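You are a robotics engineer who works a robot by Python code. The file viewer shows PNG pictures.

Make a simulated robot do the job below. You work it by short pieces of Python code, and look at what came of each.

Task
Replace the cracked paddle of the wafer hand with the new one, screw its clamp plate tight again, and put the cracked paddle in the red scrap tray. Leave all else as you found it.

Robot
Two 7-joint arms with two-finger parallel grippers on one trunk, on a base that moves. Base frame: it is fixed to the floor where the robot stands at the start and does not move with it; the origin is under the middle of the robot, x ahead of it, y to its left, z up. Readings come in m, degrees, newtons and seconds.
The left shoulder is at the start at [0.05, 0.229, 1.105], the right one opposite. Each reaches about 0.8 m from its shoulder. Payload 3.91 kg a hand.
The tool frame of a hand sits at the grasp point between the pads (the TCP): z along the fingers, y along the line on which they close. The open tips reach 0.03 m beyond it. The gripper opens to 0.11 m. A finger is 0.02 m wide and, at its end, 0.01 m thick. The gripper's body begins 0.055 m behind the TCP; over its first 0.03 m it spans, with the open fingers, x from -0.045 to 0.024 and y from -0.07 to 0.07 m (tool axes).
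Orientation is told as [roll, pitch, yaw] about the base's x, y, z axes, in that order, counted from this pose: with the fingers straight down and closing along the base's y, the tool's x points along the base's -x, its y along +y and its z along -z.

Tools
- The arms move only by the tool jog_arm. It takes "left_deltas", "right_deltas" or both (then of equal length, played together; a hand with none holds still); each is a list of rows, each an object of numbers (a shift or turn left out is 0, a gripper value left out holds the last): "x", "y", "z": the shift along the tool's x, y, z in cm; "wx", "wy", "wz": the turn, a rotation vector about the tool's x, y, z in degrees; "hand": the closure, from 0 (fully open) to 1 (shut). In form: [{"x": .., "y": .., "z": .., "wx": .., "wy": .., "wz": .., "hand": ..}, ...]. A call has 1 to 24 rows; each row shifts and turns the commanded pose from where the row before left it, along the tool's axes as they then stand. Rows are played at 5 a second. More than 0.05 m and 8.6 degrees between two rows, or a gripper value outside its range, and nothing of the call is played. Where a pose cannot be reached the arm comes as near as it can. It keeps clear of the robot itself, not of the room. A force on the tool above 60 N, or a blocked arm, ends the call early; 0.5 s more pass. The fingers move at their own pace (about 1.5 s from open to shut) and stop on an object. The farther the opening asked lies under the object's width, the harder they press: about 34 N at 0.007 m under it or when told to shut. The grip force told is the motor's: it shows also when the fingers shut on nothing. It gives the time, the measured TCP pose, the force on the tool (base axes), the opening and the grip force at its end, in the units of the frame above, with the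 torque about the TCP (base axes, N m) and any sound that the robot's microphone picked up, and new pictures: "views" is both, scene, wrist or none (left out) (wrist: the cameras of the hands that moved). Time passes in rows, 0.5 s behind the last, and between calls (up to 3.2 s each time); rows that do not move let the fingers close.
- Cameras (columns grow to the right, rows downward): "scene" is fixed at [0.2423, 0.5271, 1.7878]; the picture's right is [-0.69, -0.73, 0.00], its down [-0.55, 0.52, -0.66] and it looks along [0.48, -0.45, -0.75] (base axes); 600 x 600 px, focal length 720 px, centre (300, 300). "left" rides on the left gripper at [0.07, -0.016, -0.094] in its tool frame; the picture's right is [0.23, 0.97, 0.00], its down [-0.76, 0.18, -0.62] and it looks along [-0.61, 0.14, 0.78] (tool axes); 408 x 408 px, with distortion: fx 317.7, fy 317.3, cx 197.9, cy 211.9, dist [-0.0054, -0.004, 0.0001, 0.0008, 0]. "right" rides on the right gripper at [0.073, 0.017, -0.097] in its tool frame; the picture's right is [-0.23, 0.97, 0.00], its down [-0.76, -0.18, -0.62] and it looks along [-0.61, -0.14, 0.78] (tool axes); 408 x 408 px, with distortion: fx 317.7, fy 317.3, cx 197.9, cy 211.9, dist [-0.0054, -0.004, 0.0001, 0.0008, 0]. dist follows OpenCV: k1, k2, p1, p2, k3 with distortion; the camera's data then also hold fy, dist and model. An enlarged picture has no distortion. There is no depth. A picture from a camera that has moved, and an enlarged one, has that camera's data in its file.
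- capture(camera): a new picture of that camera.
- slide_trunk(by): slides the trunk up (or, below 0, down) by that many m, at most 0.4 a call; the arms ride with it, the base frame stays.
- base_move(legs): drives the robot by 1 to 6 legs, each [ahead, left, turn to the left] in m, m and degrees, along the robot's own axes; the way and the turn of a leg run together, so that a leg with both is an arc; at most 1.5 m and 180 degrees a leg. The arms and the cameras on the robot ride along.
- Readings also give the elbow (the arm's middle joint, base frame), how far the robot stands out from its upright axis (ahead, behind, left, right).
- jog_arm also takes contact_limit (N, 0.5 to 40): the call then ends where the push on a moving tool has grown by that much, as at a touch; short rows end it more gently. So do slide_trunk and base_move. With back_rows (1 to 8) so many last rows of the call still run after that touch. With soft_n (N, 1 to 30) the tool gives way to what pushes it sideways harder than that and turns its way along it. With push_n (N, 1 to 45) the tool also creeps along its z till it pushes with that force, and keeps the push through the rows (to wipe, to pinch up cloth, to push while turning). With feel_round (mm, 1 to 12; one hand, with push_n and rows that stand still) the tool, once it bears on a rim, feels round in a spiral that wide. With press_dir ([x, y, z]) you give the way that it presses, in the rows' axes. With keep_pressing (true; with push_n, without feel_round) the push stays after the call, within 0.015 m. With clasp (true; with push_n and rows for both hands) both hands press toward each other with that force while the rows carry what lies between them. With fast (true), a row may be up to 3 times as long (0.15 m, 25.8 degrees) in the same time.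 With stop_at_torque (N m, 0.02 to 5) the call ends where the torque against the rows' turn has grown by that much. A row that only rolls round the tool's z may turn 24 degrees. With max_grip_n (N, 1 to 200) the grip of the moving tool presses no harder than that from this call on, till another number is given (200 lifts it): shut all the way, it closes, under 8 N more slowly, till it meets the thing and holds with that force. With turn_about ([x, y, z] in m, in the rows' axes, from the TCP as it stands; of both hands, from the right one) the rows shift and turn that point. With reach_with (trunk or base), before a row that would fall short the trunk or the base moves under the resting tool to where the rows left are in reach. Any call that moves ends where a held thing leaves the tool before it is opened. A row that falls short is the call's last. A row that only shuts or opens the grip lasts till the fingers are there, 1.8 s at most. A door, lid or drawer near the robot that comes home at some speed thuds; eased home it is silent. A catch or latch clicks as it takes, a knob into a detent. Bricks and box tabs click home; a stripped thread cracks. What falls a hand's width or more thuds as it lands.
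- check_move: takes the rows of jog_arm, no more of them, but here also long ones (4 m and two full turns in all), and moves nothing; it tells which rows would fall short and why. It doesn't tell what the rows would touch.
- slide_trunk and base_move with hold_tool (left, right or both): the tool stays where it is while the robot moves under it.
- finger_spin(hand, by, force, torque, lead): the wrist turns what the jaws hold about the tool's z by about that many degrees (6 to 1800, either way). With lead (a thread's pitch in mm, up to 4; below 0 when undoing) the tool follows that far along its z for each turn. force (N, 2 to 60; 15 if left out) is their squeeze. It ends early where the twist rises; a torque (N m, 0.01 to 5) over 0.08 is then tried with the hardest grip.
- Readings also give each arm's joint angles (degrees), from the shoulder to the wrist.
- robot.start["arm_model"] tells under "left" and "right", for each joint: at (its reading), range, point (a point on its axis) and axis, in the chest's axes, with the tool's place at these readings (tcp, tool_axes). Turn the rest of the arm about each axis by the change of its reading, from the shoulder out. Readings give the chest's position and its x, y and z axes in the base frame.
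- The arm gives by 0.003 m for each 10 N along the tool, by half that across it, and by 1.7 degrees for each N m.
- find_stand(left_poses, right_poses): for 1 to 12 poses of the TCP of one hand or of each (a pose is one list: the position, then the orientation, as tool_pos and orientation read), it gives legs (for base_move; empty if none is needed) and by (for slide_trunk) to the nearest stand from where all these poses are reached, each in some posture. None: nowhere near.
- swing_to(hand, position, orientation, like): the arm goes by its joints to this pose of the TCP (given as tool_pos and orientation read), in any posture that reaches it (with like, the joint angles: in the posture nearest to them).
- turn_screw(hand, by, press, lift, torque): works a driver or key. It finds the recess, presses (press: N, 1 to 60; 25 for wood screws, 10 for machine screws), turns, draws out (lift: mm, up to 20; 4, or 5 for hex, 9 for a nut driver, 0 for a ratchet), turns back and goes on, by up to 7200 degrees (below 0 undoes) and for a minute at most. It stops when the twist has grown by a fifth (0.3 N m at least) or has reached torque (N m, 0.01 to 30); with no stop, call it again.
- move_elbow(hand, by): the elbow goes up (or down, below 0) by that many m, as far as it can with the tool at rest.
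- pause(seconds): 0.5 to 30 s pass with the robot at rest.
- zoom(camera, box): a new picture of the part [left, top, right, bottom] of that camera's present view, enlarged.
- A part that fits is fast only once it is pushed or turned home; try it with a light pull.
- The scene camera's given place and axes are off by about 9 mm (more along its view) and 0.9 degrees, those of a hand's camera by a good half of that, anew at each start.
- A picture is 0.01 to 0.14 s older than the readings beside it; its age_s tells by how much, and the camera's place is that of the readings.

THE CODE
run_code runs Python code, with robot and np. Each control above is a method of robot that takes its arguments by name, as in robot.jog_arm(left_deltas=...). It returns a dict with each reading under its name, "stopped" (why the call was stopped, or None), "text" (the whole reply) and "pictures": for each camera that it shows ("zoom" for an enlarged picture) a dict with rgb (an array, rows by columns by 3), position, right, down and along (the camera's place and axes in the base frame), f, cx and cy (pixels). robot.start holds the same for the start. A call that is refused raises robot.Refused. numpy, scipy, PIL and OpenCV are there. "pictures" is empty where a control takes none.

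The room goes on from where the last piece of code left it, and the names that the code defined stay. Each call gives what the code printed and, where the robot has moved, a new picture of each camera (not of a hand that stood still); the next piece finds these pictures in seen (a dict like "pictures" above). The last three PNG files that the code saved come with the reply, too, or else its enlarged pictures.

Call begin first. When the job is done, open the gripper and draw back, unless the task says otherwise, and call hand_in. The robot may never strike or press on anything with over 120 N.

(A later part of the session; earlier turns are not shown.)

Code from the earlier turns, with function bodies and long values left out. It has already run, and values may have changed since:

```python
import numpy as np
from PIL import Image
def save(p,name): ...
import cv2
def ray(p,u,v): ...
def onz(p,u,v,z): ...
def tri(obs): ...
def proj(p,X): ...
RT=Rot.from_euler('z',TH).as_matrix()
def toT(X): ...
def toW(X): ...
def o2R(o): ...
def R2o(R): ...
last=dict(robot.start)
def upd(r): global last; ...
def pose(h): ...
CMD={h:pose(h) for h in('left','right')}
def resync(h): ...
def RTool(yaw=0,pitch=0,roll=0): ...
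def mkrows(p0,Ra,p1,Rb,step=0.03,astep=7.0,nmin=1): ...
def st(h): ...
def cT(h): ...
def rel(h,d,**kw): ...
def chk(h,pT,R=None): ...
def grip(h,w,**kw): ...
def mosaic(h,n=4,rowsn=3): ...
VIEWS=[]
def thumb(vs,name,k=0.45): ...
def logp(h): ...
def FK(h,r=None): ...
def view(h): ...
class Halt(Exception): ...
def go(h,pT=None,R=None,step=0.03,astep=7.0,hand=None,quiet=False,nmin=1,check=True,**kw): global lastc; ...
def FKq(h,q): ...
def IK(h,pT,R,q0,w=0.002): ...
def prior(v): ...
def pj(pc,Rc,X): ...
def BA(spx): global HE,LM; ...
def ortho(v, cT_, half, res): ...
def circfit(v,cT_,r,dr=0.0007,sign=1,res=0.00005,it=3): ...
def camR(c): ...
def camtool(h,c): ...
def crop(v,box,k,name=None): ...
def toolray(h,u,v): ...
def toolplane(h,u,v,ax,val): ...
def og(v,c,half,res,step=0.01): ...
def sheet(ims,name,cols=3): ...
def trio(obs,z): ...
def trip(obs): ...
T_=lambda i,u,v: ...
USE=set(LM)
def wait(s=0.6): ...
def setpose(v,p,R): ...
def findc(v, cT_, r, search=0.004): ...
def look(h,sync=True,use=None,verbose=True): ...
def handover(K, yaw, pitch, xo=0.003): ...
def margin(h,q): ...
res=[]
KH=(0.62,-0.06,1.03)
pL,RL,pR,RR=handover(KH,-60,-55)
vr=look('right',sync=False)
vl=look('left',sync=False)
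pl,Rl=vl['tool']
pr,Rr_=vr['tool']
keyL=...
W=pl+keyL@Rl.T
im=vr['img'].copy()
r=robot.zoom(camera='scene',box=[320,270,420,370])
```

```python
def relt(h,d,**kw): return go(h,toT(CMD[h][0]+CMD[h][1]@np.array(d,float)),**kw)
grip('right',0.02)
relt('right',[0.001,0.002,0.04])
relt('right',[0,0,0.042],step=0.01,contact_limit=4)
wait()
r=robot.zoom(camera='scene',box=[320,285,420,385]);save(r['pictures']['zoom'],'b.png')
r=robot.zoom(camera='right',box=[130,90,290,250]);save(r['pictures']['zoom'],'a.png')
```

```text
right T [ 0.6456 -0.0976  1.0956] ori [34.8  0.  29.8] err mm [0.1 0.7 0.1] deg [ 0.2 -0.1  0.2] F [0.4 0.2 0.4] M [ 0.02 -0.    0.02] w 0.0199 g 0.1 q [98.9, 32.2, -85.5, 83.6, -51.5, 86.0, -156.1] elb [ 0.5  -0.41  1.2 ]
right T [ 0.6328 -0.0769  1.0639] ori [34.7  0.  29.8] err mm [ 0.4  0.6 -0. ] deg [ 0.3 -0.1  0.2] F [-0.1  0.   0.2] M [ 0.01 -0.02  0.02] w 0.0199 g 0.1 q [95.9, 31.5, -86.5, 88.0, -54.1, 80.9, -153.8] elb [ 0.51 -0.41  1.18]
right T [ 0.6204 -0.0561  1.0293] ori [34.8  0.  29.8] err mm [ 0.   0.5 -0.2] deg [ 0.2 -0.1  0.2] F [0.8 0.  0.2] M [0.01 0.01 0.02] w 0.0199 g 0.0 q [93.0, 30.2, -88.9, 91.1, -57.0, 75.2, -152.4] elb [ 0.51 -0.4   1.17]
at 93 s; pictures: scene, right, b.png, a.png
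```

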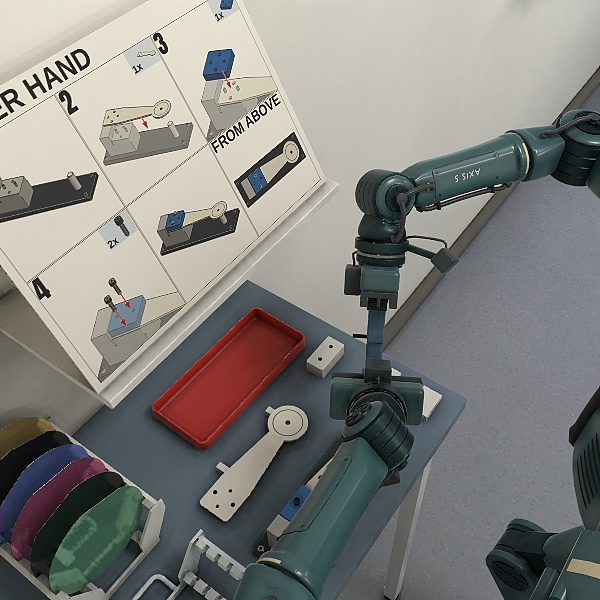

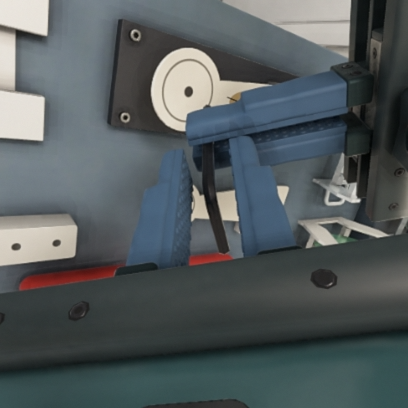

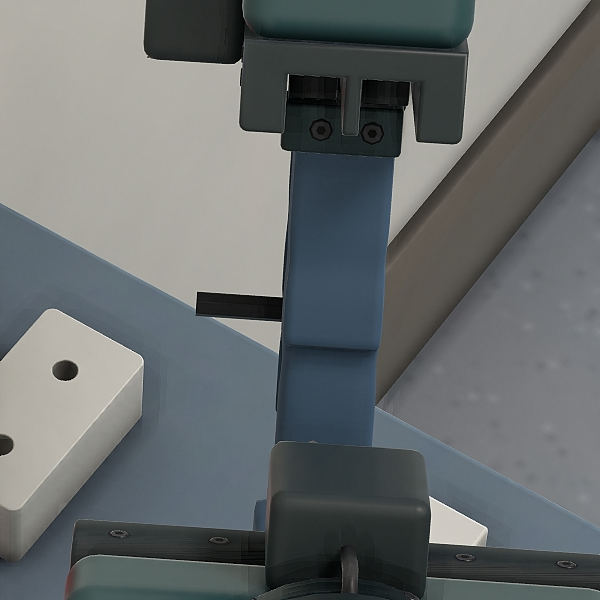

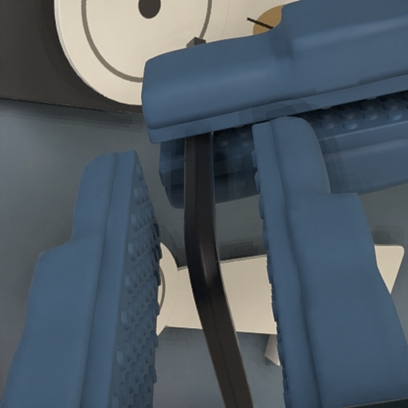

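```python
grip('right',0.0);wait();st('right');st('left')
HO=dict(left=(cT('left').copy(),CMD['left'][1].copy()),right=(cT('right').copy(),CMD['right'][1].copy()))
assert 0.002<last['right_width']<0.007 and last['right_grasp_force']>25
grip('left',0.02)
relt('left',[0,0,-0.03],step=0.01);relt('left',[0.0,0,-0.02])
wait();st('right')
r=robot.zoom(camera='scene',box=[320,285,420,385]);save(r['pictures']['zoom'],'b.png')
r=robot.zoom(camera='right',box=[130,70,310,250]);save(r['pictures']['zoom'],'a.png')
```

```text
right T [ 0.6206 -0.0564  1.0295] ori [34.8  0.  29.8] err mm [ 0.3  0.2 -0. ] deg [ 0.2 -0.1  0.2] F [-0.3 -0.  -1.1] M [ 0.01 -0.01 -0.02] w 0.0046 g 34.2 q [93.0, 30.2, -88.9, 91.1, -56.9, 75.2, -152.4] elb [ 0.51 -0.4   1.17]
right T [ 0.6205 -0.0563  1.0295] ori [34.8  0.  29.8] err mm [ 0.2  0.2 -0. ] deg [ 0.2 -0.1  0.2] F [ 0.2  0.1 -0.4] M [-0.02  0.02  0.03] w 0.0045 g 33.9 q [93.0, 30.2, -88.9, 91.1, -56.9, 75.2, -152.4] elb [ 0.51 -0.4   1.17]
left T [ 0.596  -0.0179  1.002 ] ori [  0.5 -55.  -60.1] err mm [-0.3  1.1 -1.3] deg [-0.4 -0.   0.1] F [-0.4  0.4 -0.1] M [-0.01  0.02  0.01] w 0.0045 g 33.8 q [94.7, 46.2, -104.9, 129.6, -133.5, 32.6, -132.0] elb [0.46 0.41 1.17]
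left T [ 0.596  -0.0178  1.002 ] ori [  0.5 -55.  -60.1] err mm [-0.3  1.2 -1.3] deg [-0.4 -0.   0.1] F [0.2 1.  0.3] M [0.   0.02 0.  ] w 0.0198 g 0.0 q [94.7, 46.2, -104.9, 129.6, -133.5, 32.6, -132.0] elb [0.46 0.41 1.17]
left T [0.583  0.0017 1.019 ] ori [  0.5 -55.  -60.1] err mm [-1.  -0.6 -1.5] deg [-0.4 -0.   0.1] F [ 0.4  0.  -0.9] M [ 0.01 -0.02  0.01] w 0.0198 g 0.0 q [98.8, 51.5, -105.9, 133.7, -128.4, 32.1, -135.3] elb [0.44 0.43 1.19]
left T [0.5758 0.0153 1.033 ] ori [  0.5 -55.  -60.1] err mm [-0.  -1.2  1. ] deg [-0.4 -0.   0.1] F [-0.9 -0.7  0.3] M [0.03 0.01 0.  ] w 0.0198 g 0.0 q [104.0, 54.7, -108.4, 136.0, -123.9, 30.8, -137.6] elb [0.42 0.43 1.2 ]
right T [ 0.6205 -0.0561  1.0295] ori [34.8  0.  29.8] err mm [ 0.1  0.5 -0. ] deg [ 0.2 -0.1  0.2] F [-0.1  0.2 -0.4] M [ 0.02  0.01 -0.01] w 0.0045 g 33.6 q [93.2, 30.2, -88.8, 91.1, -56.8, 75.4, -152.3] elb [ 0.51 -0.4   1.17]
at 97 s; pictures: scene, right, left, b.png, a.png
```

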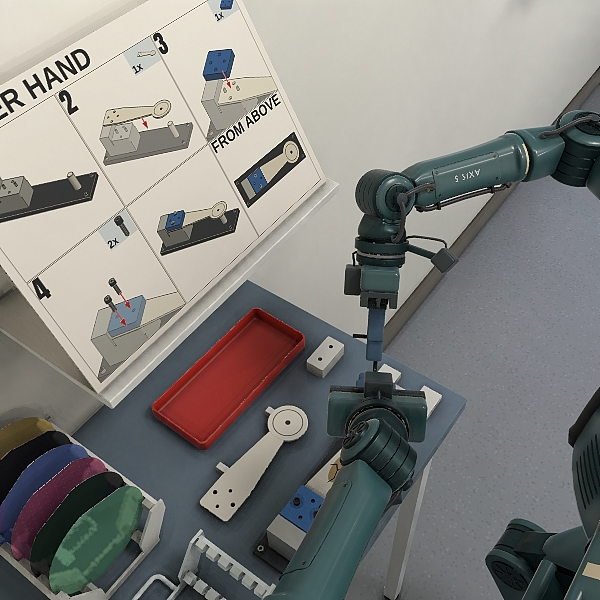

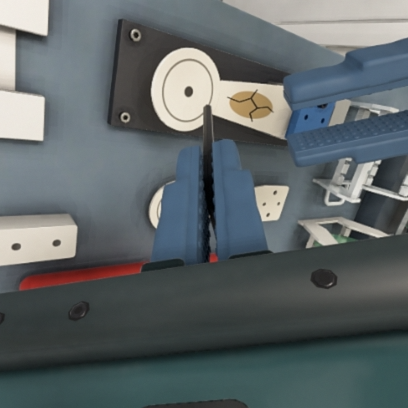

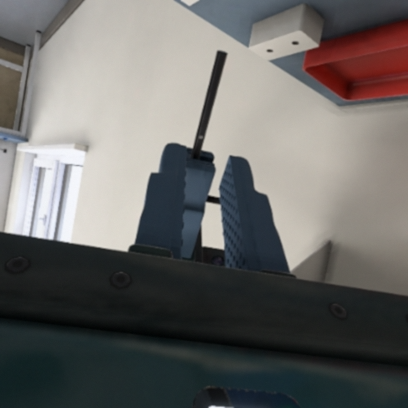

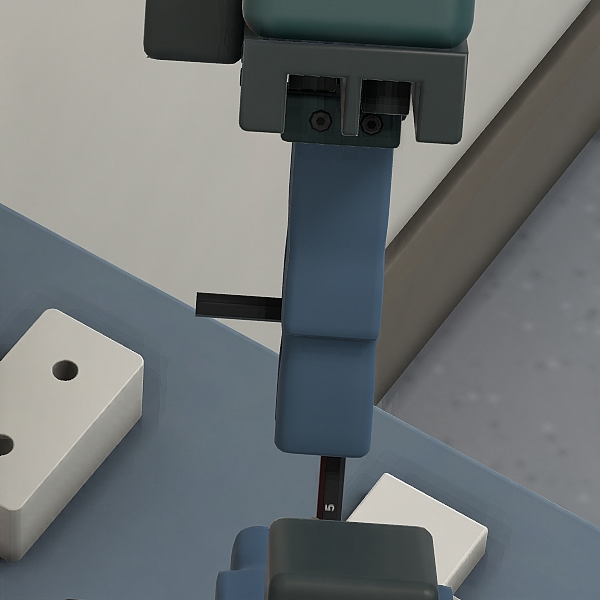

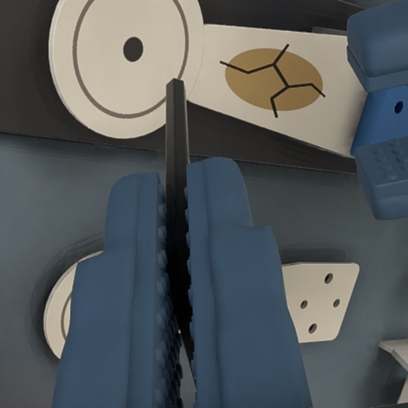

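```python
vr=look('right',sync=True);vl=look('left',sync=False)
ur=pj(*vr['C'],vr['tool'][0]+vr['tool'][1]@np.array([0.003,0,0.094]))[0];ul=pj(*vl['C'],vr['tool'][0]+vr['tool'][1]@np.array([0.003,0,0.094]))[0];print(ur,ul)
def cr(v,u,half=50,k=6):
    b=(int(u[0])-half,int(u[1])-half,int(u[0])+half,int(u[1])+half);im=crop(v,b,k).astype(float)
    im=(255*(im/255)**0.55).astype(np.uint8)
    for t in range(0,2*half,10):
        cv2.line(im,(t*k,0),(t*k,6),(255,255,0));cv2.line(im,(0,t*k),(6,t*k),(255,255,0))
        if t%20==0 and t:cv2.putText(im,str(b[0]+t),(t*k-12,18),0,.4,(255,0,0));cv2.putText(im,str(b[1]+t),(8,t*k+4),0,.4,(255,0,0))
    print('origin',b[:2],'scale',k);return im
sheet([cr(vr,ur),cr(vl,ul)],'a.png',2)
```

```text
view 23 ['bBR', 'bFR', 'dL', 'dR', 'h1', 'h2', 'nL', 'nR', 'od'] rms px 0.09 tool [ 0.6206 -0.0575  1.0297] [34.75 -0.05 29.78] vs cmd [ 0.28 -0.94  0.2 ] [-0.19 -0.17 -0.22] vs read [ 0.2 -1.4  0.3]
view 24 ['h1', 'h2'] rms px 0.17 tool [0.5744 0.0169 1.0307] [  0.41 -54.97 -60.02] vs cmd [-1.41  0.46 -1.32] [ 0.14 -0.19  0.31] vs read [-1.   1.5 -2.5]
[837.7143 434.8363] [895.3453 213.1414]
origin (787, 384) scale 6
origin (845, 163) scale 6
at 98 s; pictures: scene, a.png
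```

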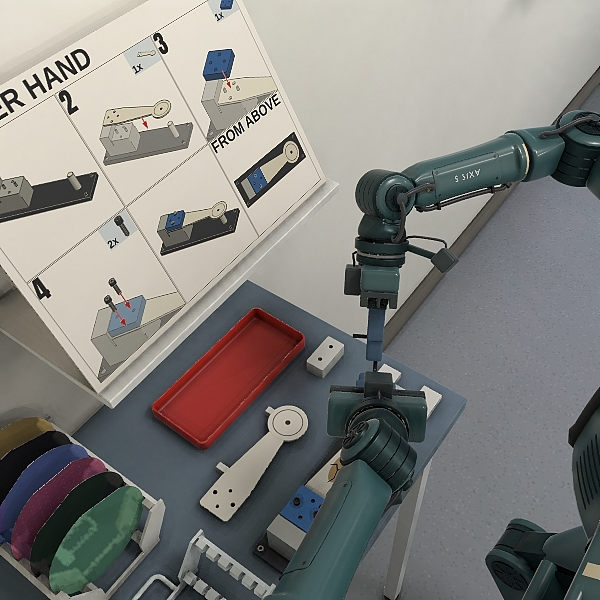

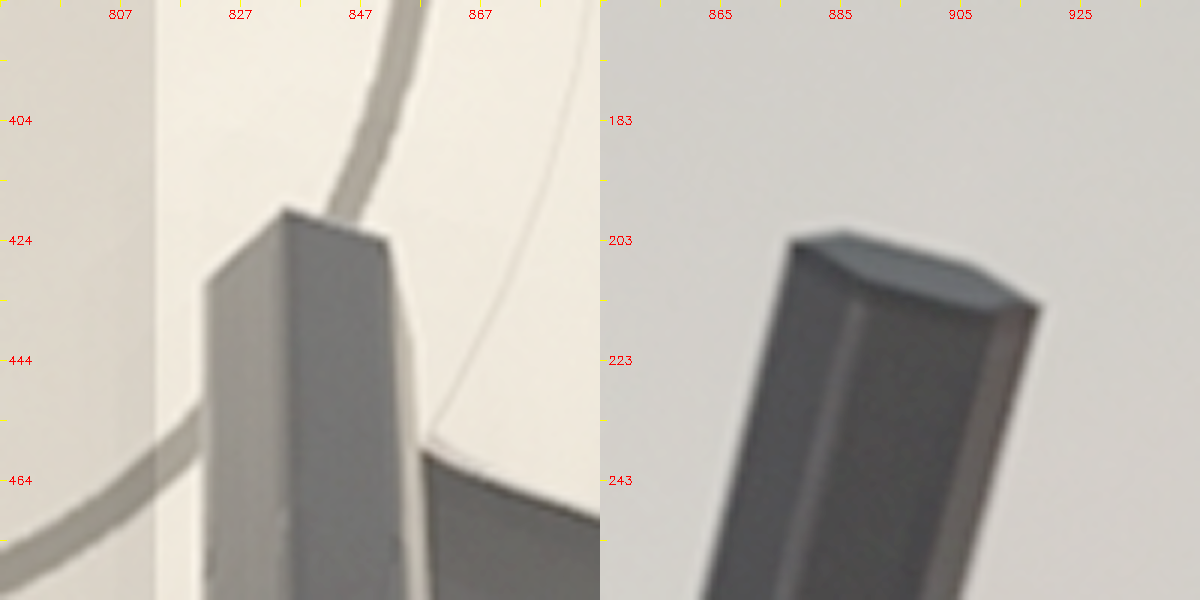

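```python
X,e=trip([(23,838.6,436.5),(24,897.7,208.5)]);TIP=(toW(X)-vr['tool'][0])@vr['tool'][1];print(TIP*1000,e, toolplane('right',838.6,436.5,2,TIP[2])*1000)
TIP=toolplane('right',838.6,436.5,2,TIP[2])
SCR={'F':np.array([0.5710,0.1526,0.9167]),'B':np.array([0.6030,0.1524,0.9167])}
sheet([og(VIEWS[i],SCR[k],0.008,0.00004,0.002) for k in 'FB' for i in(9,11,14,15)],'a.png',4)
relt('left',[0,0,0.0])
for yaw in(0,-45,-90):
    R=RTool(yaw);print(yaw,IK('right',SCR['B']+[0,0,0.01]-toT(R@TIP),R,np.array(last['right_joint angles'])))
print(IK('left',(0.50,0.33,1.10),RTool(0),np.array([120,60,-95,110,-60,90,-120.])))
```

```text
[ 2.6942  0.0164 94.5321] [0.17 0.17] [ 2.5171  0.0428 94.5321]
left T [0.5754 0.0155 1.0332] ori [  0.5 -55.  -60.1] err mm [-0.4 -1.   1.2] deg [-0.4 -0.   0.1] F [-0.8 -0.5  0.3] M [-0.03 -0.    0.02] w 0.0198 g 0.1 q [104.0, 54.7, -108.4, 136.0, -123.8, 30.9, -137.6] elb [0.43 0.44 1.2 ]
0 (array([ 107. ,  -21.8, -102.2,   55. ,  -66.4,   84.4, -106.3]), 0.0010927666396334257)
-45 (array([ 110. ,  -22.1, -106.5,   55.9,  -60.9,   81.7,  -62.2]), 0.001093525799218819)
-90 (array([ 113.9,  -23. , -112. ,   56.6,  -53.6,   78.2,  -18.9]), 0.001442795449908637)
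(array([ 122. ,   84.5,  -95. ,  123.1,  -72.1,  110.5, -138. ]), 0.0004426516361555547)
at 99 s; pictures: scene, a.png
```

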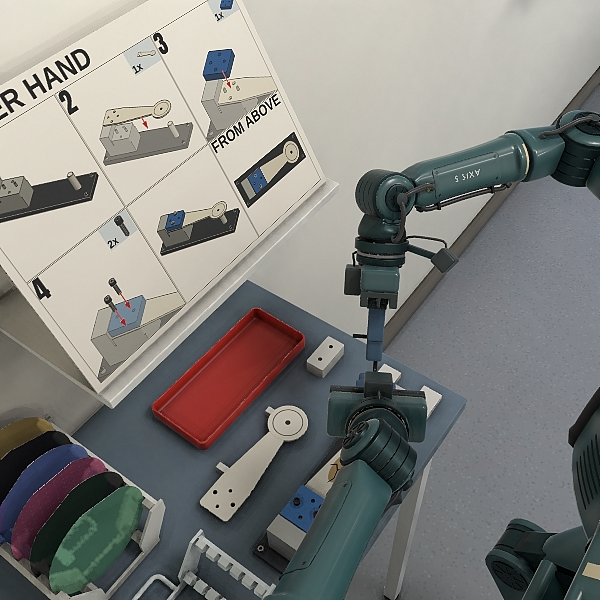

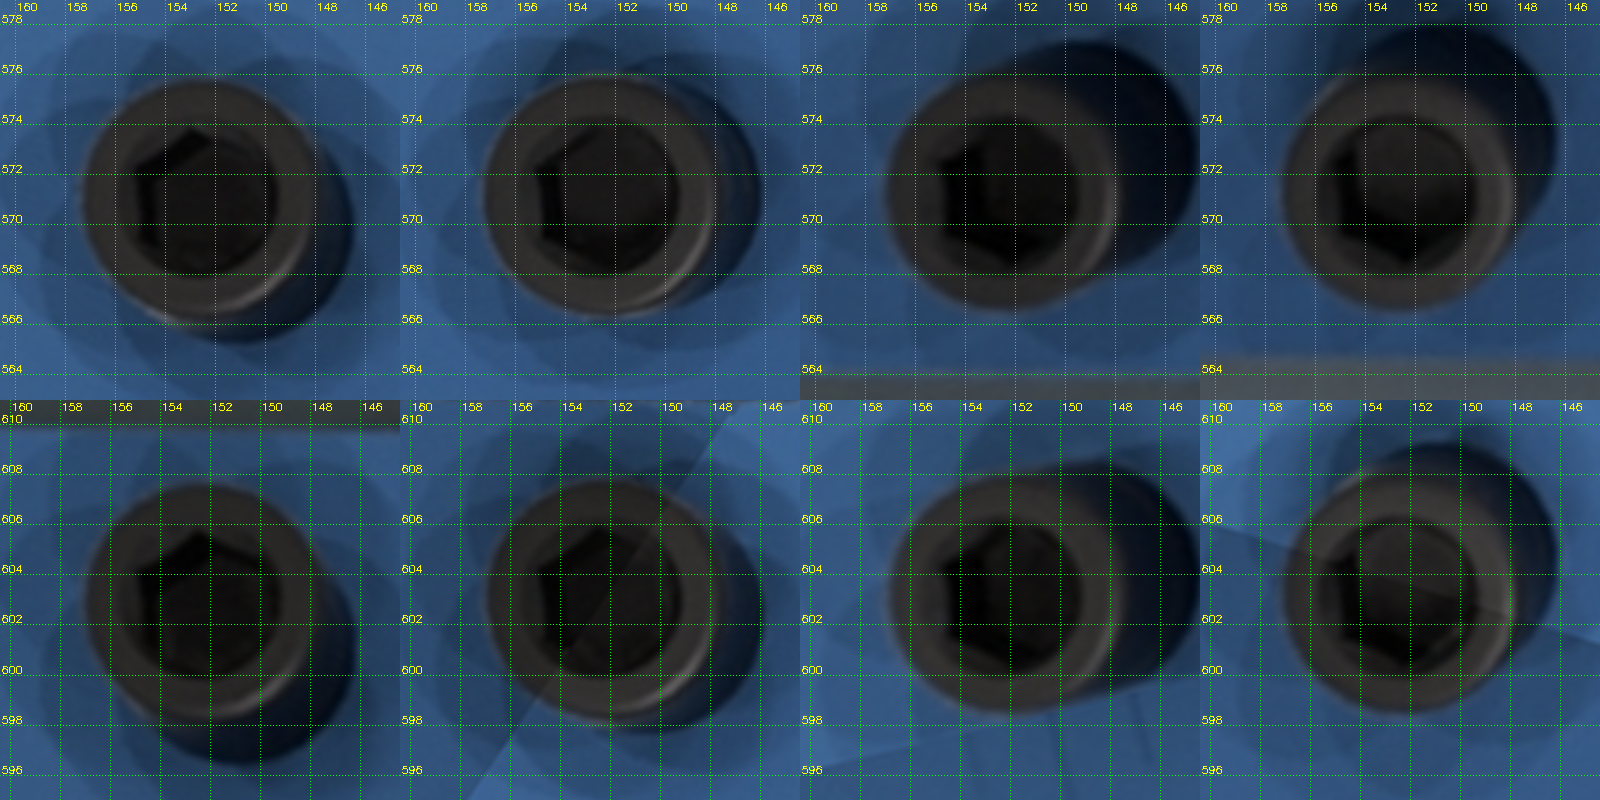

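```python
SCR={'F':np.array([0.5712,0.1526,0.9167]),'B':np.array([0.6031,0.1524,0.9167])}
go('left',(0.57,0.10,1.08),RTool(-30,-30))
go('left',(0.57,0.25,1.12),RTool(10))
go('right',(0.56,-0.08,1.10),RTool(-30))
def afterbase():
    wait();resync('left');resync('right');print('base',toT(list(last['robot x, y, heading'][:2])+[0])[:2],last['robot x, y, heading'][2]-11.5,'stands',last['stands out']);st('left');st('right')
r=upd(robot.base_move(legs=[[0,0,18]]));print(r['stopped']);afterbase()
for yaw in(0,-45,-90):
    R=RTool(yaw);print(yaw,IK('right',SCR['B']+[0,0,0.01]-toT(R@TIP),R,np.array(last['right_joint angles'])))
```

```text
left T [0.5693 0.1001 1.0795] ori [ -0.  -30.1 -30.1] err mm [-0.7  0.1 -0.5] deg [ 0.1 -0.1  0.1] F [ 0.4 -0.1 -0.1] M [-0.01  0.    0.02] w 0.0198 g 0.1 q [123.9, 54.5, -105.5, 135.0, -91.2, 66.0, -127.0] elb [0.4  0.43 1.26]
left T [0.5681 0.2507 1.1202] ori [-0.1 -0.1 10.1] err mm [-1.9  0.7  0.2] deg [ 0.1 -0.1 -0.1] F [0.  0.1 0.7] M [-0.02  0.04  0.04] w 0.0198 g 0.0 q [131.6, 62.5, -110.1, 112.8, -66.2, 98.7, -120.9] elb [0.36 0.47 1.26]
right T [ 0.5588 -0.0779  1.1004] ori [ -0.1  -0.1 -30.3] err mm [-1.2  2.1  0.4] deg [ 0.1 -0.1  0.3] F [ 0.5 -0.1 -0.7] M [ 0.   -0.04  0.02] w 0.0045 g 33.8 q [123.4, 23.2, -102.1, 106.3, -60.2, 84.1, -71.8] elb [ 0.48 -0.37  1.31]
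None
base [ 0.1864 -0.0361] 17.5 stands [0.43, 0.295, 0.563, 0.392]
left T [0.4631 0.3549 1.1207] ori [-0.2 -0.2 27.9] err mm [0. 0. 0.] deg [0. 0. 0.] F [ 0.8 -0.3  0.8] M [ 0.   -0.03  0.  ] w 0.0198 g 0.1 q [131.7, 62.5, -110.0, 112.7, -66.2, 98.8, -120.9] elb [0.2  0.49 1.26]
right T [0.5555 0.0387 1.0998] ori [ -0.1  -0.2 -12.2] err mm [0. 0. 0.] deg [0. 0. 0.] F [-0.1  0.1 -0.3] M [-0.01  0.02 -0.01] w 0.0045 g 34.2 q [123.3, 23.2, -102.0, 106.3, -60.3, 84.1, -72.0] elb [ 0.57 -0.26  1.31]
0 (array([ 109.9,    2.8, -105.9,   78.7,  -67.3,   80.2,  -91.3]), 0.0007193301904204076)
-45 (array([ 113.3,    2.1, -110.3,   79.3,  -62.8,   76.9,  -47.6]), 0.00047471844295126687)
-90 (array([ 118.2,    0.1, -116.9,   79.8,  -55.7,   72.1,   -5.1]), 0.0007288867103006311)
at 107 s; pictures: scene, right, left
```

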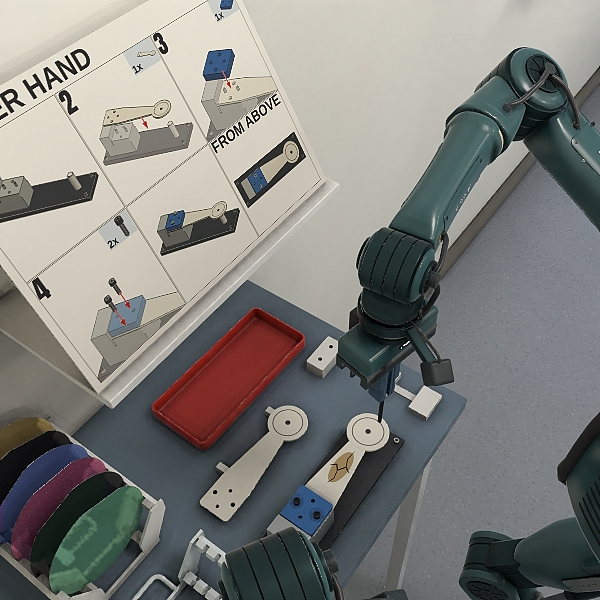

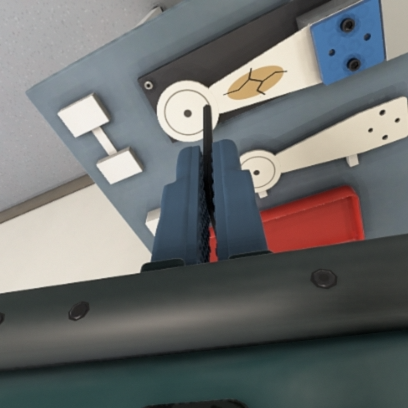

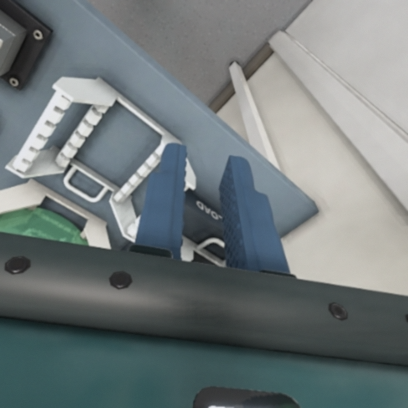

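```python
def tipgo(P,R,**kw): return go('right',np.array(P)-toT(R@TIP),R,**kw)
def tipnow(v): return toT(v['tool'][0]+v['tool'][1]@TIP)
RK=RTool(-57)
tipgo(SCR['F']+[0,0,0.05],RK)
v=look('right');print('tip',tipnow(v))
tipgo(SCR['F']+[0,0,0.006],RK,step=0.01)
v=look('right');print('tip-screw mm',(tipnow(v)-SCR['F'])*1000)
Image.fromarray(v['img'][100:800,400:1300]).save('a.png')
r=robot.zoom(camera='scene',box=[265,455,365,555]);save(r['pictures']['zoom'],'b.png')
```

```text
right T [0.572  0.1503 1.0613] ori [  0.1  -0.2 -57.3] err mm [-0.5 -0.2  0.1] deg [-0.1 -0.2  0.3] F [ 0.3  0.1 -0.1] M [-0.02 -0.03 -0.01] w 0.0045 g 34.0 q [120.5, 1.7, -109.5, 83.4, -56.9, 77.8, -32.5] elb [ 0.56 -0.15  1.31]
view 25 ['bFR', 'dL', 'dR', 'nB', 'nF', 'nL', 'nR', 'nd'] rms px 0.30 tool [0.5727 0.1508 1.0609] [  0.09  -0.23 -57.21] vs cmd [ 0.12  0.31 -0.35] [-0.14 -0.2  -0.21] vs read [ 0.5  0.1 -0.2]
tip [0.5717 0.1527 0.9663]
right T [0.5709 0.1493 1.0171] ori [ -0.   -0.2 -57.1] err mm [-1.6 -1.2 -0.1] deg [ 0.  -0.2  0.1] F [-0.3 -0.   0.9] M [-0.02  0.01 -0.02] w 0.0045 g 34.1 q [116.7, 1.3, -112.2, 85.8, -60.5, 73.0, -30.7] elb [ 0.57 -0.14  1.29]
view 26 ['bBL', 'bFR', 'dL', 'dR', 'nB', 'nF', 'nL', 'nR', 'nd'] rms px 1.07 tool [0.5723 0.1497 1.0173] [  0.08  -0.22 -57.18] vs cmd [-0.23 -0.78  0.06] [-0.14 -0.19 -0.18] vs read [ 1.3  0.2 -0.2]
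tip-screw mm [ 0.0886 -1.0041  6.0497]
at 111 s; pictures: scene, right, a.png, b.png
```

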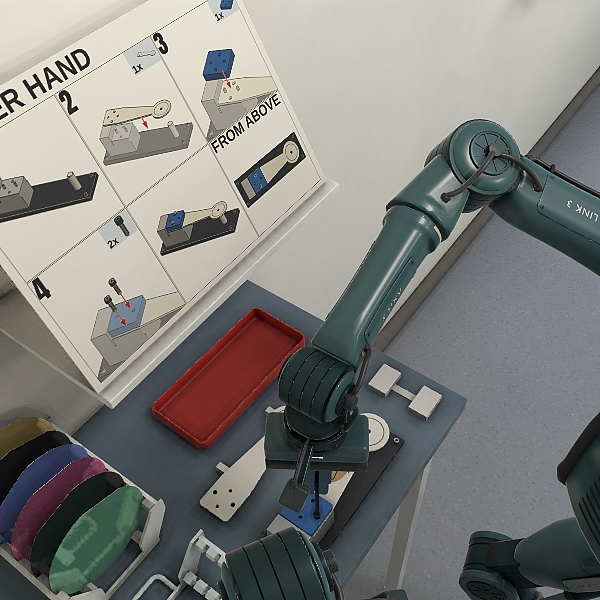

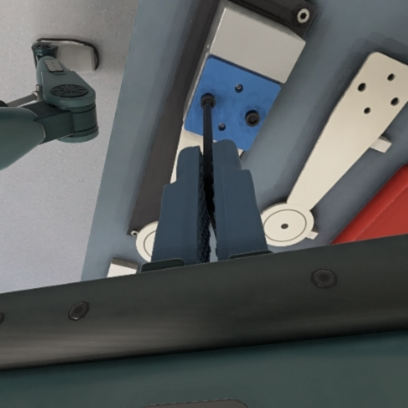

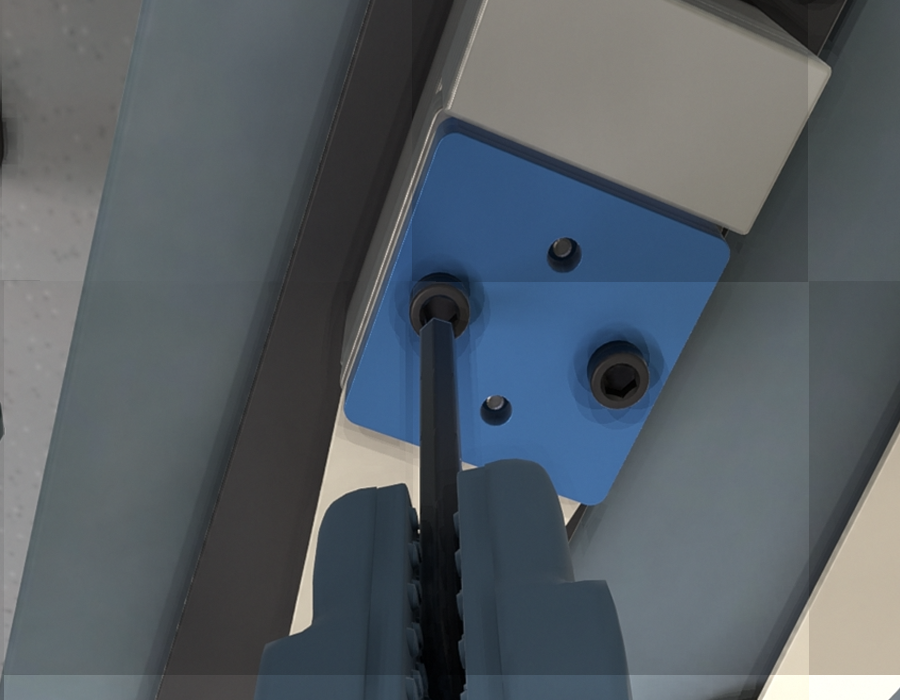

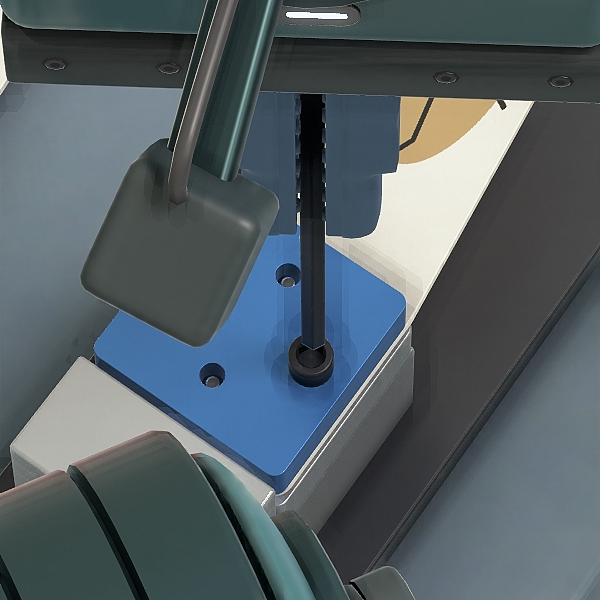

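```python
tipgo(SCR['F']+[0,0.0002,0.006],RK)
v=look('right');print('tip-screw mm',(tipnow(v)-SCR['F'])*1000)
tipgo(SCR['F']+[0,0,0.002],RK)
for dz in(0.0,-0.001,-0.002,-0.003,-0.004,-0.005):
    tipgo(SCR['F']+[0,0,dz],RK,quiet=True);wait(0.5);F=toT(last['right_mean force']);print(dz,F,np.round((toT(pose('right')[0]+pose('right')[1]@TIP)-SCR['F'])*1000,1))
    if F[2]>4:break
r=robot.zoom(camera='right',box=[170,70,250,150]);save(r['pictures']['zoom'],'a.png')
r=robot.zoom(camera='scene',box=[265,455,365,555]);save(r['pictures']['zoom'],'b.png')
```

```text
right T [0.5722 0.1505 1.0179] ori [ -0.   -0.2 -57.1] err mm [-0.3 -0.1  0.7] deg [ 0.  -0.2  0.1] F [0.1 1.1 0.2] M [-0.    0.04 -0.02] w 0.0045 g 33.5 q [116.6, 1.0, -112.2, 85.3, -60.4, 73.2, -30.8] elb [ 0.56 -0.14  1.28]
view 27 ['bBL', 'bFR', 'dL', 'dR', 'nB', 'nF', 'nL', 'nR', 'nd'] rms px 1.05 tool [0.5725 0.1512 1.0173] [  0.08  -0.22 -57.17] vs cmd [-0.05  0.53  0.02] [-0.14 -0.19 -0.17] vs read [ 0.4  0.7 -0.5]
tip-screw mm [0.274  0.4957 6.0118]
right T [0.5732 0.1493 1.0119] ori [ -0.   -0.2 -57.1] err mm [ 0.6 -1.1 -1.3] deg [ 0.  -0.2  0.1] F [ 0.8  0.9 -0.1] M [0.02 0.04 0.  ] w 0.0045 g 33.6 q [116.3, 1.1, -112.5, 85.6, -60.8, 72.8, -30.7] elb [ 0.57 -0.14  1.28]
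0.0 [ 0.0365 -0.2217  0.    ] [ 0.8 -0.8  0.4]
-0.001 [-0.1337 -0.1055 -0.2   ] [ 1.   0.7 -1. ]
-0.002 [-0.9045  0.4698  1.21  ] [-0.   0.5 -0. ]
-0.003 [-1.7254  1.3001  0.59  ] [-1.   1.1 -2.8]
-0.004 [-1.8947  1.7223  0.92  ] [-0.4 -0.3 -2.7]
-0.005 [-1.1109  1.5118  2.3   ] [-0.5 -0.3 -3.1]
at 119 s; pictures: scene, right, a.png, b.png
```

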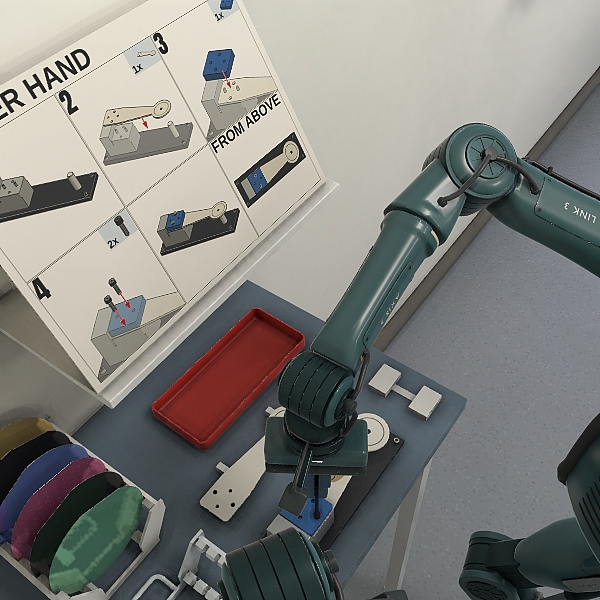

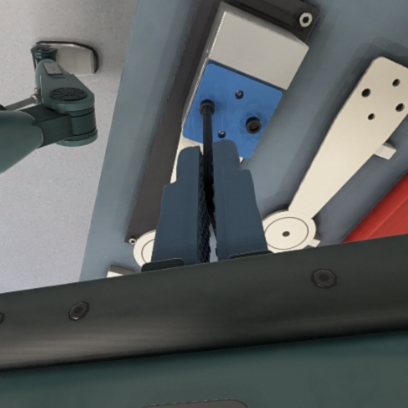

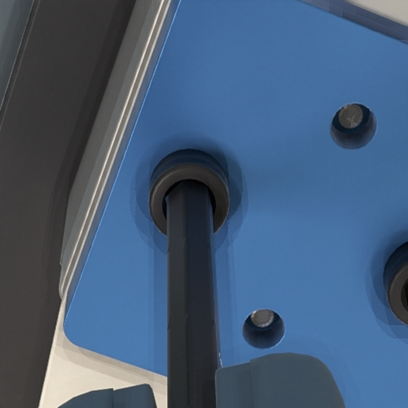

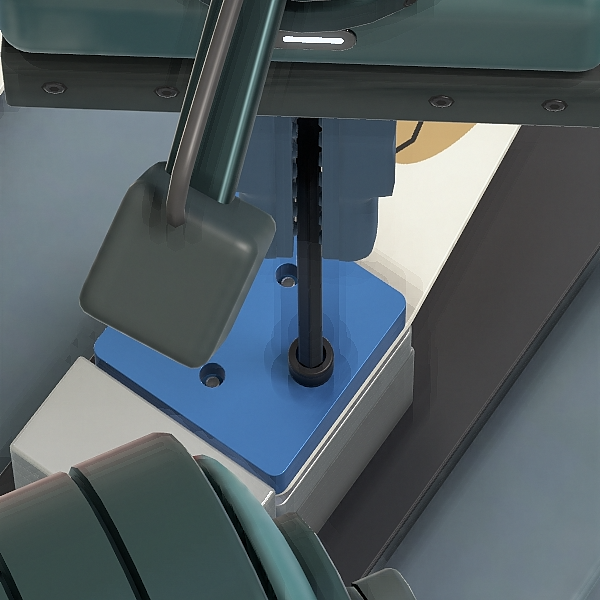

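```python
def ft(h):
    return toT(last[h+'_mean force']) if h+'_mean force' in last['text'] else toT(last[h+'_ft_force']),toT(last[h+'_moment'])
PK=SCR['F']+[-0.0002,0.0002,-0.006]
tipgo(PK,RK,quiet=True);wait(.5);print(ft('right'))
yaw=-57
for i in range(14):
    yaw+=2;tipgo(PK,RTool(yaw),quiet=True,check=False);F,M=ft('right')
    print(yaw,round(R2o(RT.T@pose('right')[1])[2],1),np.round(F,1),np.round(M,2),last['right_width'],last['right_grasp_force'],[l for l in last['text'].split('\n') if 'sound' in l or 'heard' in l])
    if last['right_width']>0.0062 or abs(M[2])>1.5:break
```

```text
(array([-0.4954,  0.8253,  4.56  ]), array([0.0669, 0.0782, 0.02  ]))
-55 -55.2 [-1.1  0.4  5.3] [ 0.07  0.04 -0.01] 0.0045 33.8 []
-53 -53.3 [-0.3 -0.8  4.2] [-0.04  0.15 -0.01] 0.0045 33.8 []
-51 -51.3 [-0.2 -0.3  3.5] [ 0.05  0.04 -0.02] 0.0045 34.0 []
-49 -49.4 [-0.   1.3  3.5] [ 0.12  0.08 -0.01] 0.0045 33.4 []
-47 -47.2 [-0.5  0.3  4.9] [ 0.02  0.03 -0.09] 0.0045 34.1 []
-45 -45.4 [-1.5 -0.1  4.5] [ 0.05  0.05 -0.1 ] 0.0045 33.9 []
-43 -43.2 [-0.7  0.6  4.2] [ 0.07  0.04 -0.09] 0.0045 33.8 []
-41 -41.4 [0.4 0.  3.3] [-0.01  0.03 -0.09] 0.0045 33.8 []
-39 -39.3 [-1.1 -0.2  4.6] [-0.05  0.1  -0.08] 0.0045 33.7 []
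-37 -37.4 [-1.3  1.2  4. ] [ 0.07 -0.01 -0.08] 0.0045 33.4 []
-35 -35.2 [-1.4  1.5  4.4] [ 0.05  0.04 -0.05] 0.0045 34.3 []
-33 -33.3 [-0.4  0.5  5.1] [ 0.08  0.08 -0.07] 0.0045 33.6 []
-31 -31.3 [-0.8  0.6  4.4] [ 0.04  0.05 -0.06] 0.0045 33.8 []
-29 -29.5 [-0.7  0.7  4.2] [ 0.04  0.05 -0.09] 0.0045 34.4 []
at 127 s; pictures: scene, right
```

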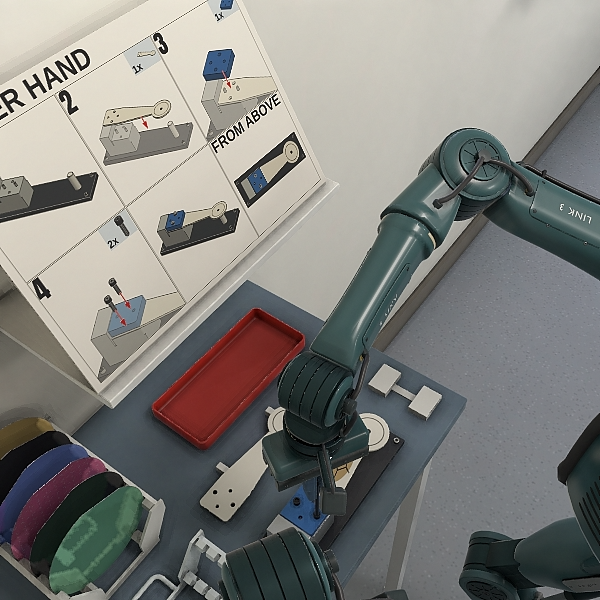

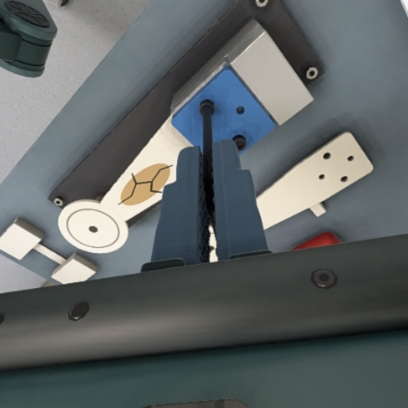

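```python
def snd(): return [l for l in last['text'].split('\n') if not any(l.startswith(s) for s in('time_s','left_','right_','trunk','robot x','stands','chest','left joints','right joints'))]
for i in range(15):
    yaw+=6;PK=PK+[0,0,0.001*6/360];tipgo(PK,RTool(yaw),quiet=True,check=False);F,M=ft('right')
    print(yaw,round(R2o(RT.T@pose('right')[1])[2],1),np.round(F,1),np.round(M,2),last['right_width'],last['right_joint angles'][6],snd())
    if last['right_width']>0.0062 or abs(M[2])>1.0 or np.linalg.norm(F[:2])>8:break
```

```text
-23 -23.2 [-0.1  0.2  4.1] [ 0.08  0.05 -0.05] 0.0045 -63.1 []
-17 -17.3 [-1.1  0.5  4.2] [ 0.01  0.04 -0.03] 0.0045 -68.4 []
-11 -11.0 [-0.6 -0.1  4.5] [ 0.08  0.11 -0.03] 0.0045 -74.6 []
-5 -5.1 [0.4 0.3 5.1] [ 0.04 -0.01  0.  ] 0.0045 -80.3 []
1 0.7 [-0.3  1.2  5.3] [0.04 0.06 0.  ] 0.0045 -85.8 []
7 6.7 [-1.   1.1  4.3] [ 0.13  0.15 -0.03] 0.0045 -92.0 []
13 12.9 [-0.9  0.3  4.2] [ 0.04  0.03 -0.01] 0.0045 -97.8 []
19 18.7 [-1.   0.3  4.1] [-0.07  0.12 -0.03] 0.0045 -103.8 []
25 24.9 [-1.  -0.4  4.1] [0.04 0.05 0.02] 0.0045 -109.8 []
31 30.6 [-0.6 -0.1  4. ] [0.08 0.04 0.  ] 0.0045 -115.3 []
37 36.9 [-2.1  1.   4.8] [ 0.03  0.03 -0.01] 0.0045 -121.5 []
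43 42.7 [-0.2  0.4  4.1] [ 0.05 -0.    0.  ] 0.0045 -127.1 []
49 49.0 [-1.8  1.3  4.1] [ 0.05  0.09 -0.06] 0.0045 -133.1 []
55 54.9 [-2.2  1.4  4.4] [ 0.13  0.17 -0.04] 0.0045 -138.9 []
61 60.7 [-1.4  2.5  5.1] [ 0.16  0.09 -0.01] 0.0045 -144.6 []
at 135 s; pictures: scene, right
```

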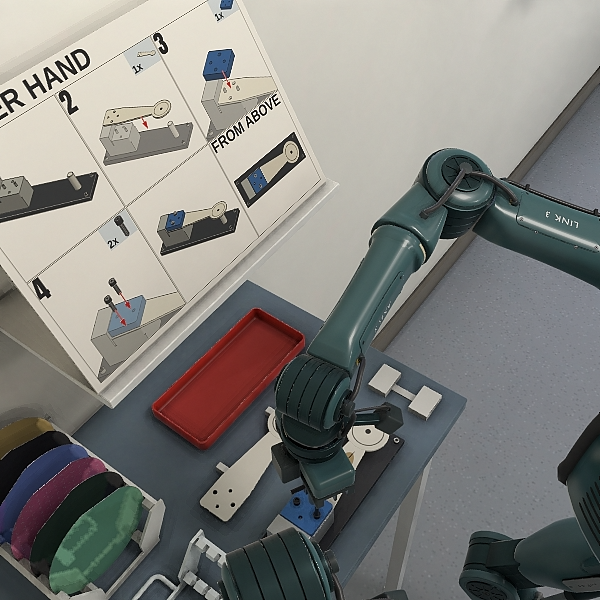

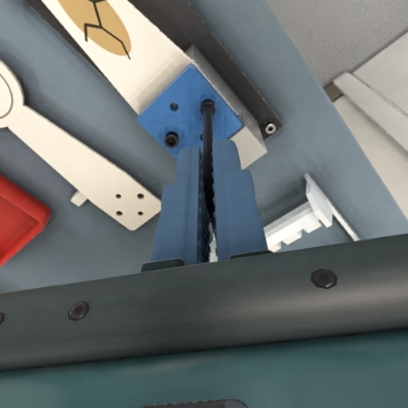

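```python
tipgo(PK+[0,0,0.002],RTool(yaw-4),quiet=True,check=False)
tipgo(SCR['F']+[0,0,0.012],RTool(yaw-4),step=0.005)
tipgo(SCR['B']+[0,0,0.012],RTool(-57))
tipgo(SCR['B']+[0,0,0.005],RTool(-57))
USE-= {'bBL'}
v=look('right');print('tip-screw mm',(tipnow(v)-SCR['B'])*1000)
sheet([cr(v,(838.6,436.5)),cr(v,pj(*v['C'],toW(SCR['F']))[0])],'a.png',2)
```

```text
right T [0.574  0.1549 1.0232] ori [ 0.1  0.  56.9] err mm [ 1.4  0.2 -0. ] deg [-0.1 -0.   0.1] F [ 0.1 -0.   0.2] M [-0.02  0.02  0.01] w 0.0045 g 34.0 q [107.3, 3.4, -100.1, 84.3, -71.9, 83.1, -141.0] elb [ 0.58 -0.14  1.24]
right T [0.6059 0.1504 1.0224] ori [  0.    0.1 -57.1] err mm [ 1.4  0.2 -0.8] deg [-0.   0.1  0.1] F [-0.2 -1.4  0.4] M [ 0.   -0.03 -0.02] w 0.0045 g 34.3 q [115.6, 1.7, -112.9, 79.5, -59.8, 75.2, -36.6] elb [ 0.57 -0.14  1.28]
right T [0.6045 0.1492 1.0147] ori [  0.    0.1 -57. ] err mm [ 0.  -1.1 -1.5] deg [-0.   0.1  0. ] F [0.1 0.1 0.2] M [-0.01  0.03  0.01] w 0.0045 g 33.8 q [114.9, 1.6, -113.2, 79.7, -60.3, 74.5, -36.6] elb [ 0.57 -0.14  1.28]
view 28 ['dL', 'dR', 'nB', 'nL', 'nR', 'od'] rms px 0.13 tool [0.6053 0.1499 1.0153] [  0.08   0.02 -57.07] vs cmd [ 0.9  -0.38 -0.94] [ 0.06 -0.06 -0.07] vs read [0.9 0.7 0.8]
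tip-screw mm [ 0.9995 -0.2897  4.0632]
origin (788, 386) scale 6
origin (588, 301) scale 6
at 142 s; pictures: scene, right, a.png
```

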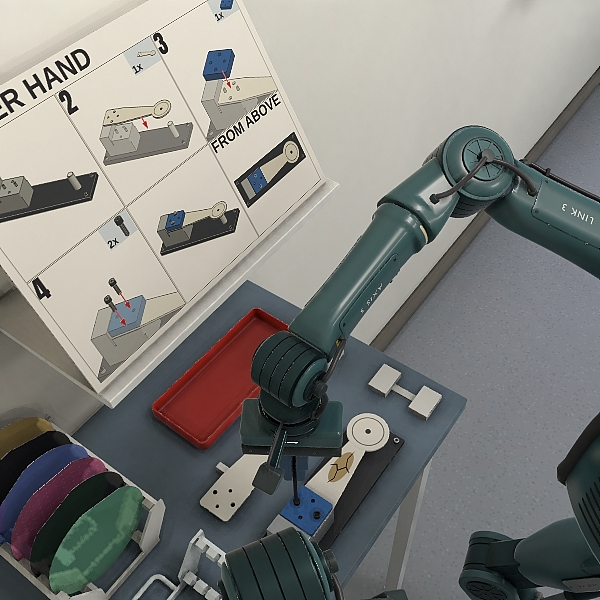

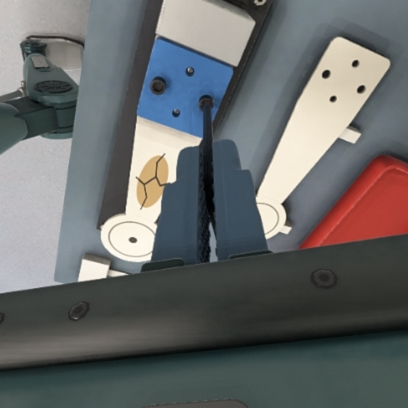

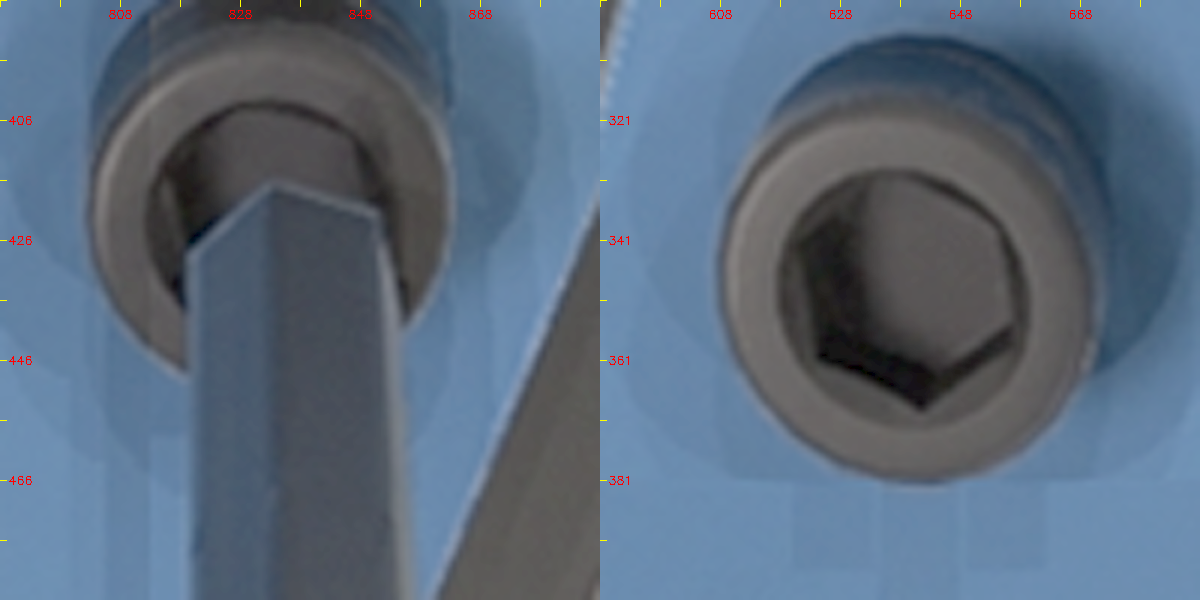

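```python
TIP=toolplane('right',837.2,434.6,2,TIP[2]);print(TIP)
def mavg(h,n=4):
    Fs=[];Ms=[]
    for i in range(n):
        wait(.5);F,M=ft(h);Fs.append(F);Ms.append(M)
    return np.mean(Fs,0),np.mean(Ms,0)
print('free',mavg('right',6))
def seat(P,yaw,fz=3.5):
    tipgo(P+[0,0,0.002],RTool(yaw),quiet=True)
    for dz in np.arange(0,-0.0075,-0.001):
        tipgo(P+[0,0,dz],RTool(yaw),quiet=True);wait(0.5);F=toT(last['right_mean force']);print(round(dz,4),F)
        if F[2]>fz:break
    return P+[0,0,dz]
PK=seat(SCR['B'],-57)
assert PK[2]<SCR['B'][2]-0.0045
yaw=-57
for i in range(10):
    yaw-=1.5;tipgo(PK,RTool(yaw),quiet=True,check=False);F,M=mavg('right',4)
    print(yaw,round(R2o(RT.T@pose('right')[1])[2],1),np.round(F,1),np.round(M,3),last['right_width'],snd())
    if abs(M[2])>0.16:break
```

```text
[ 0.0029 -0.0001  0.0945]
free (array([ 0.032 , -0.0184, -0.29  ]), array([ 0.0026, -0.0124, -0.0083]))
0.0 [0.4511 0.0103 0.18  ]
-0.001 [0.2041 0.0503 0.36  ]
-0.002 [ 0.1204 -0.3613  0.37  ]
-0.003 [ 0.4223 -0.9839  1.19  ]
-0.004 [ 0.0551  0.0704 -0.29  ]
-0.005 [ 0.108   0.0291 -0.14  ]
-0.006 [ 1.0466 -1.3763  2.6   ]
-0.007 [ 0.5098 -1.2059  4.52  ]
-58.5 -58.6 [ 0.7 -1.1  4.6] [-0.062 -0.031 -0.002] 0.0045 []
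-60.0 -59.9 [ 0.5 -0.8  4.6] [-0.059 -0.029  0.012] 0.0045 []
-61.5 -61.4 [ 0.5 -0.9  4.7] [-0.049 -0.016  0.02 ] 0.0045 []
-63.0 -63.1 [ 1.3 -1.3  5. ] [-0.102 -0.063  0.073] 0.0045 []
-64.5 -64.6 [ 0.9 -0.4  4.6] [-0.013 -0.038  0.052] 0.0045 []
-66.0 -66.0 [ 0.4 -0.3  4.4] [-0.025 -0.021  0.073] 0.0045 []
-67.5 -67.3 [-0.3 -1.   4.9] [-0.082  0.047  0.058] 0.0045 []
-69.0 -69.0 [ 0.7 -0.9  4.3] [-0.08  -0.042  0.048] 0.0045 []
-70.5 -70.6 [ 0.4 -0.5  4.3] [-0.016 -0.017  0.042] 0.0045 []
-72.0 -72.1 [ 0.7 -0.5  4. ] [-0.037 -0.018  0.058] 0.0045 []
at 179 s; pictures: scene, right
```

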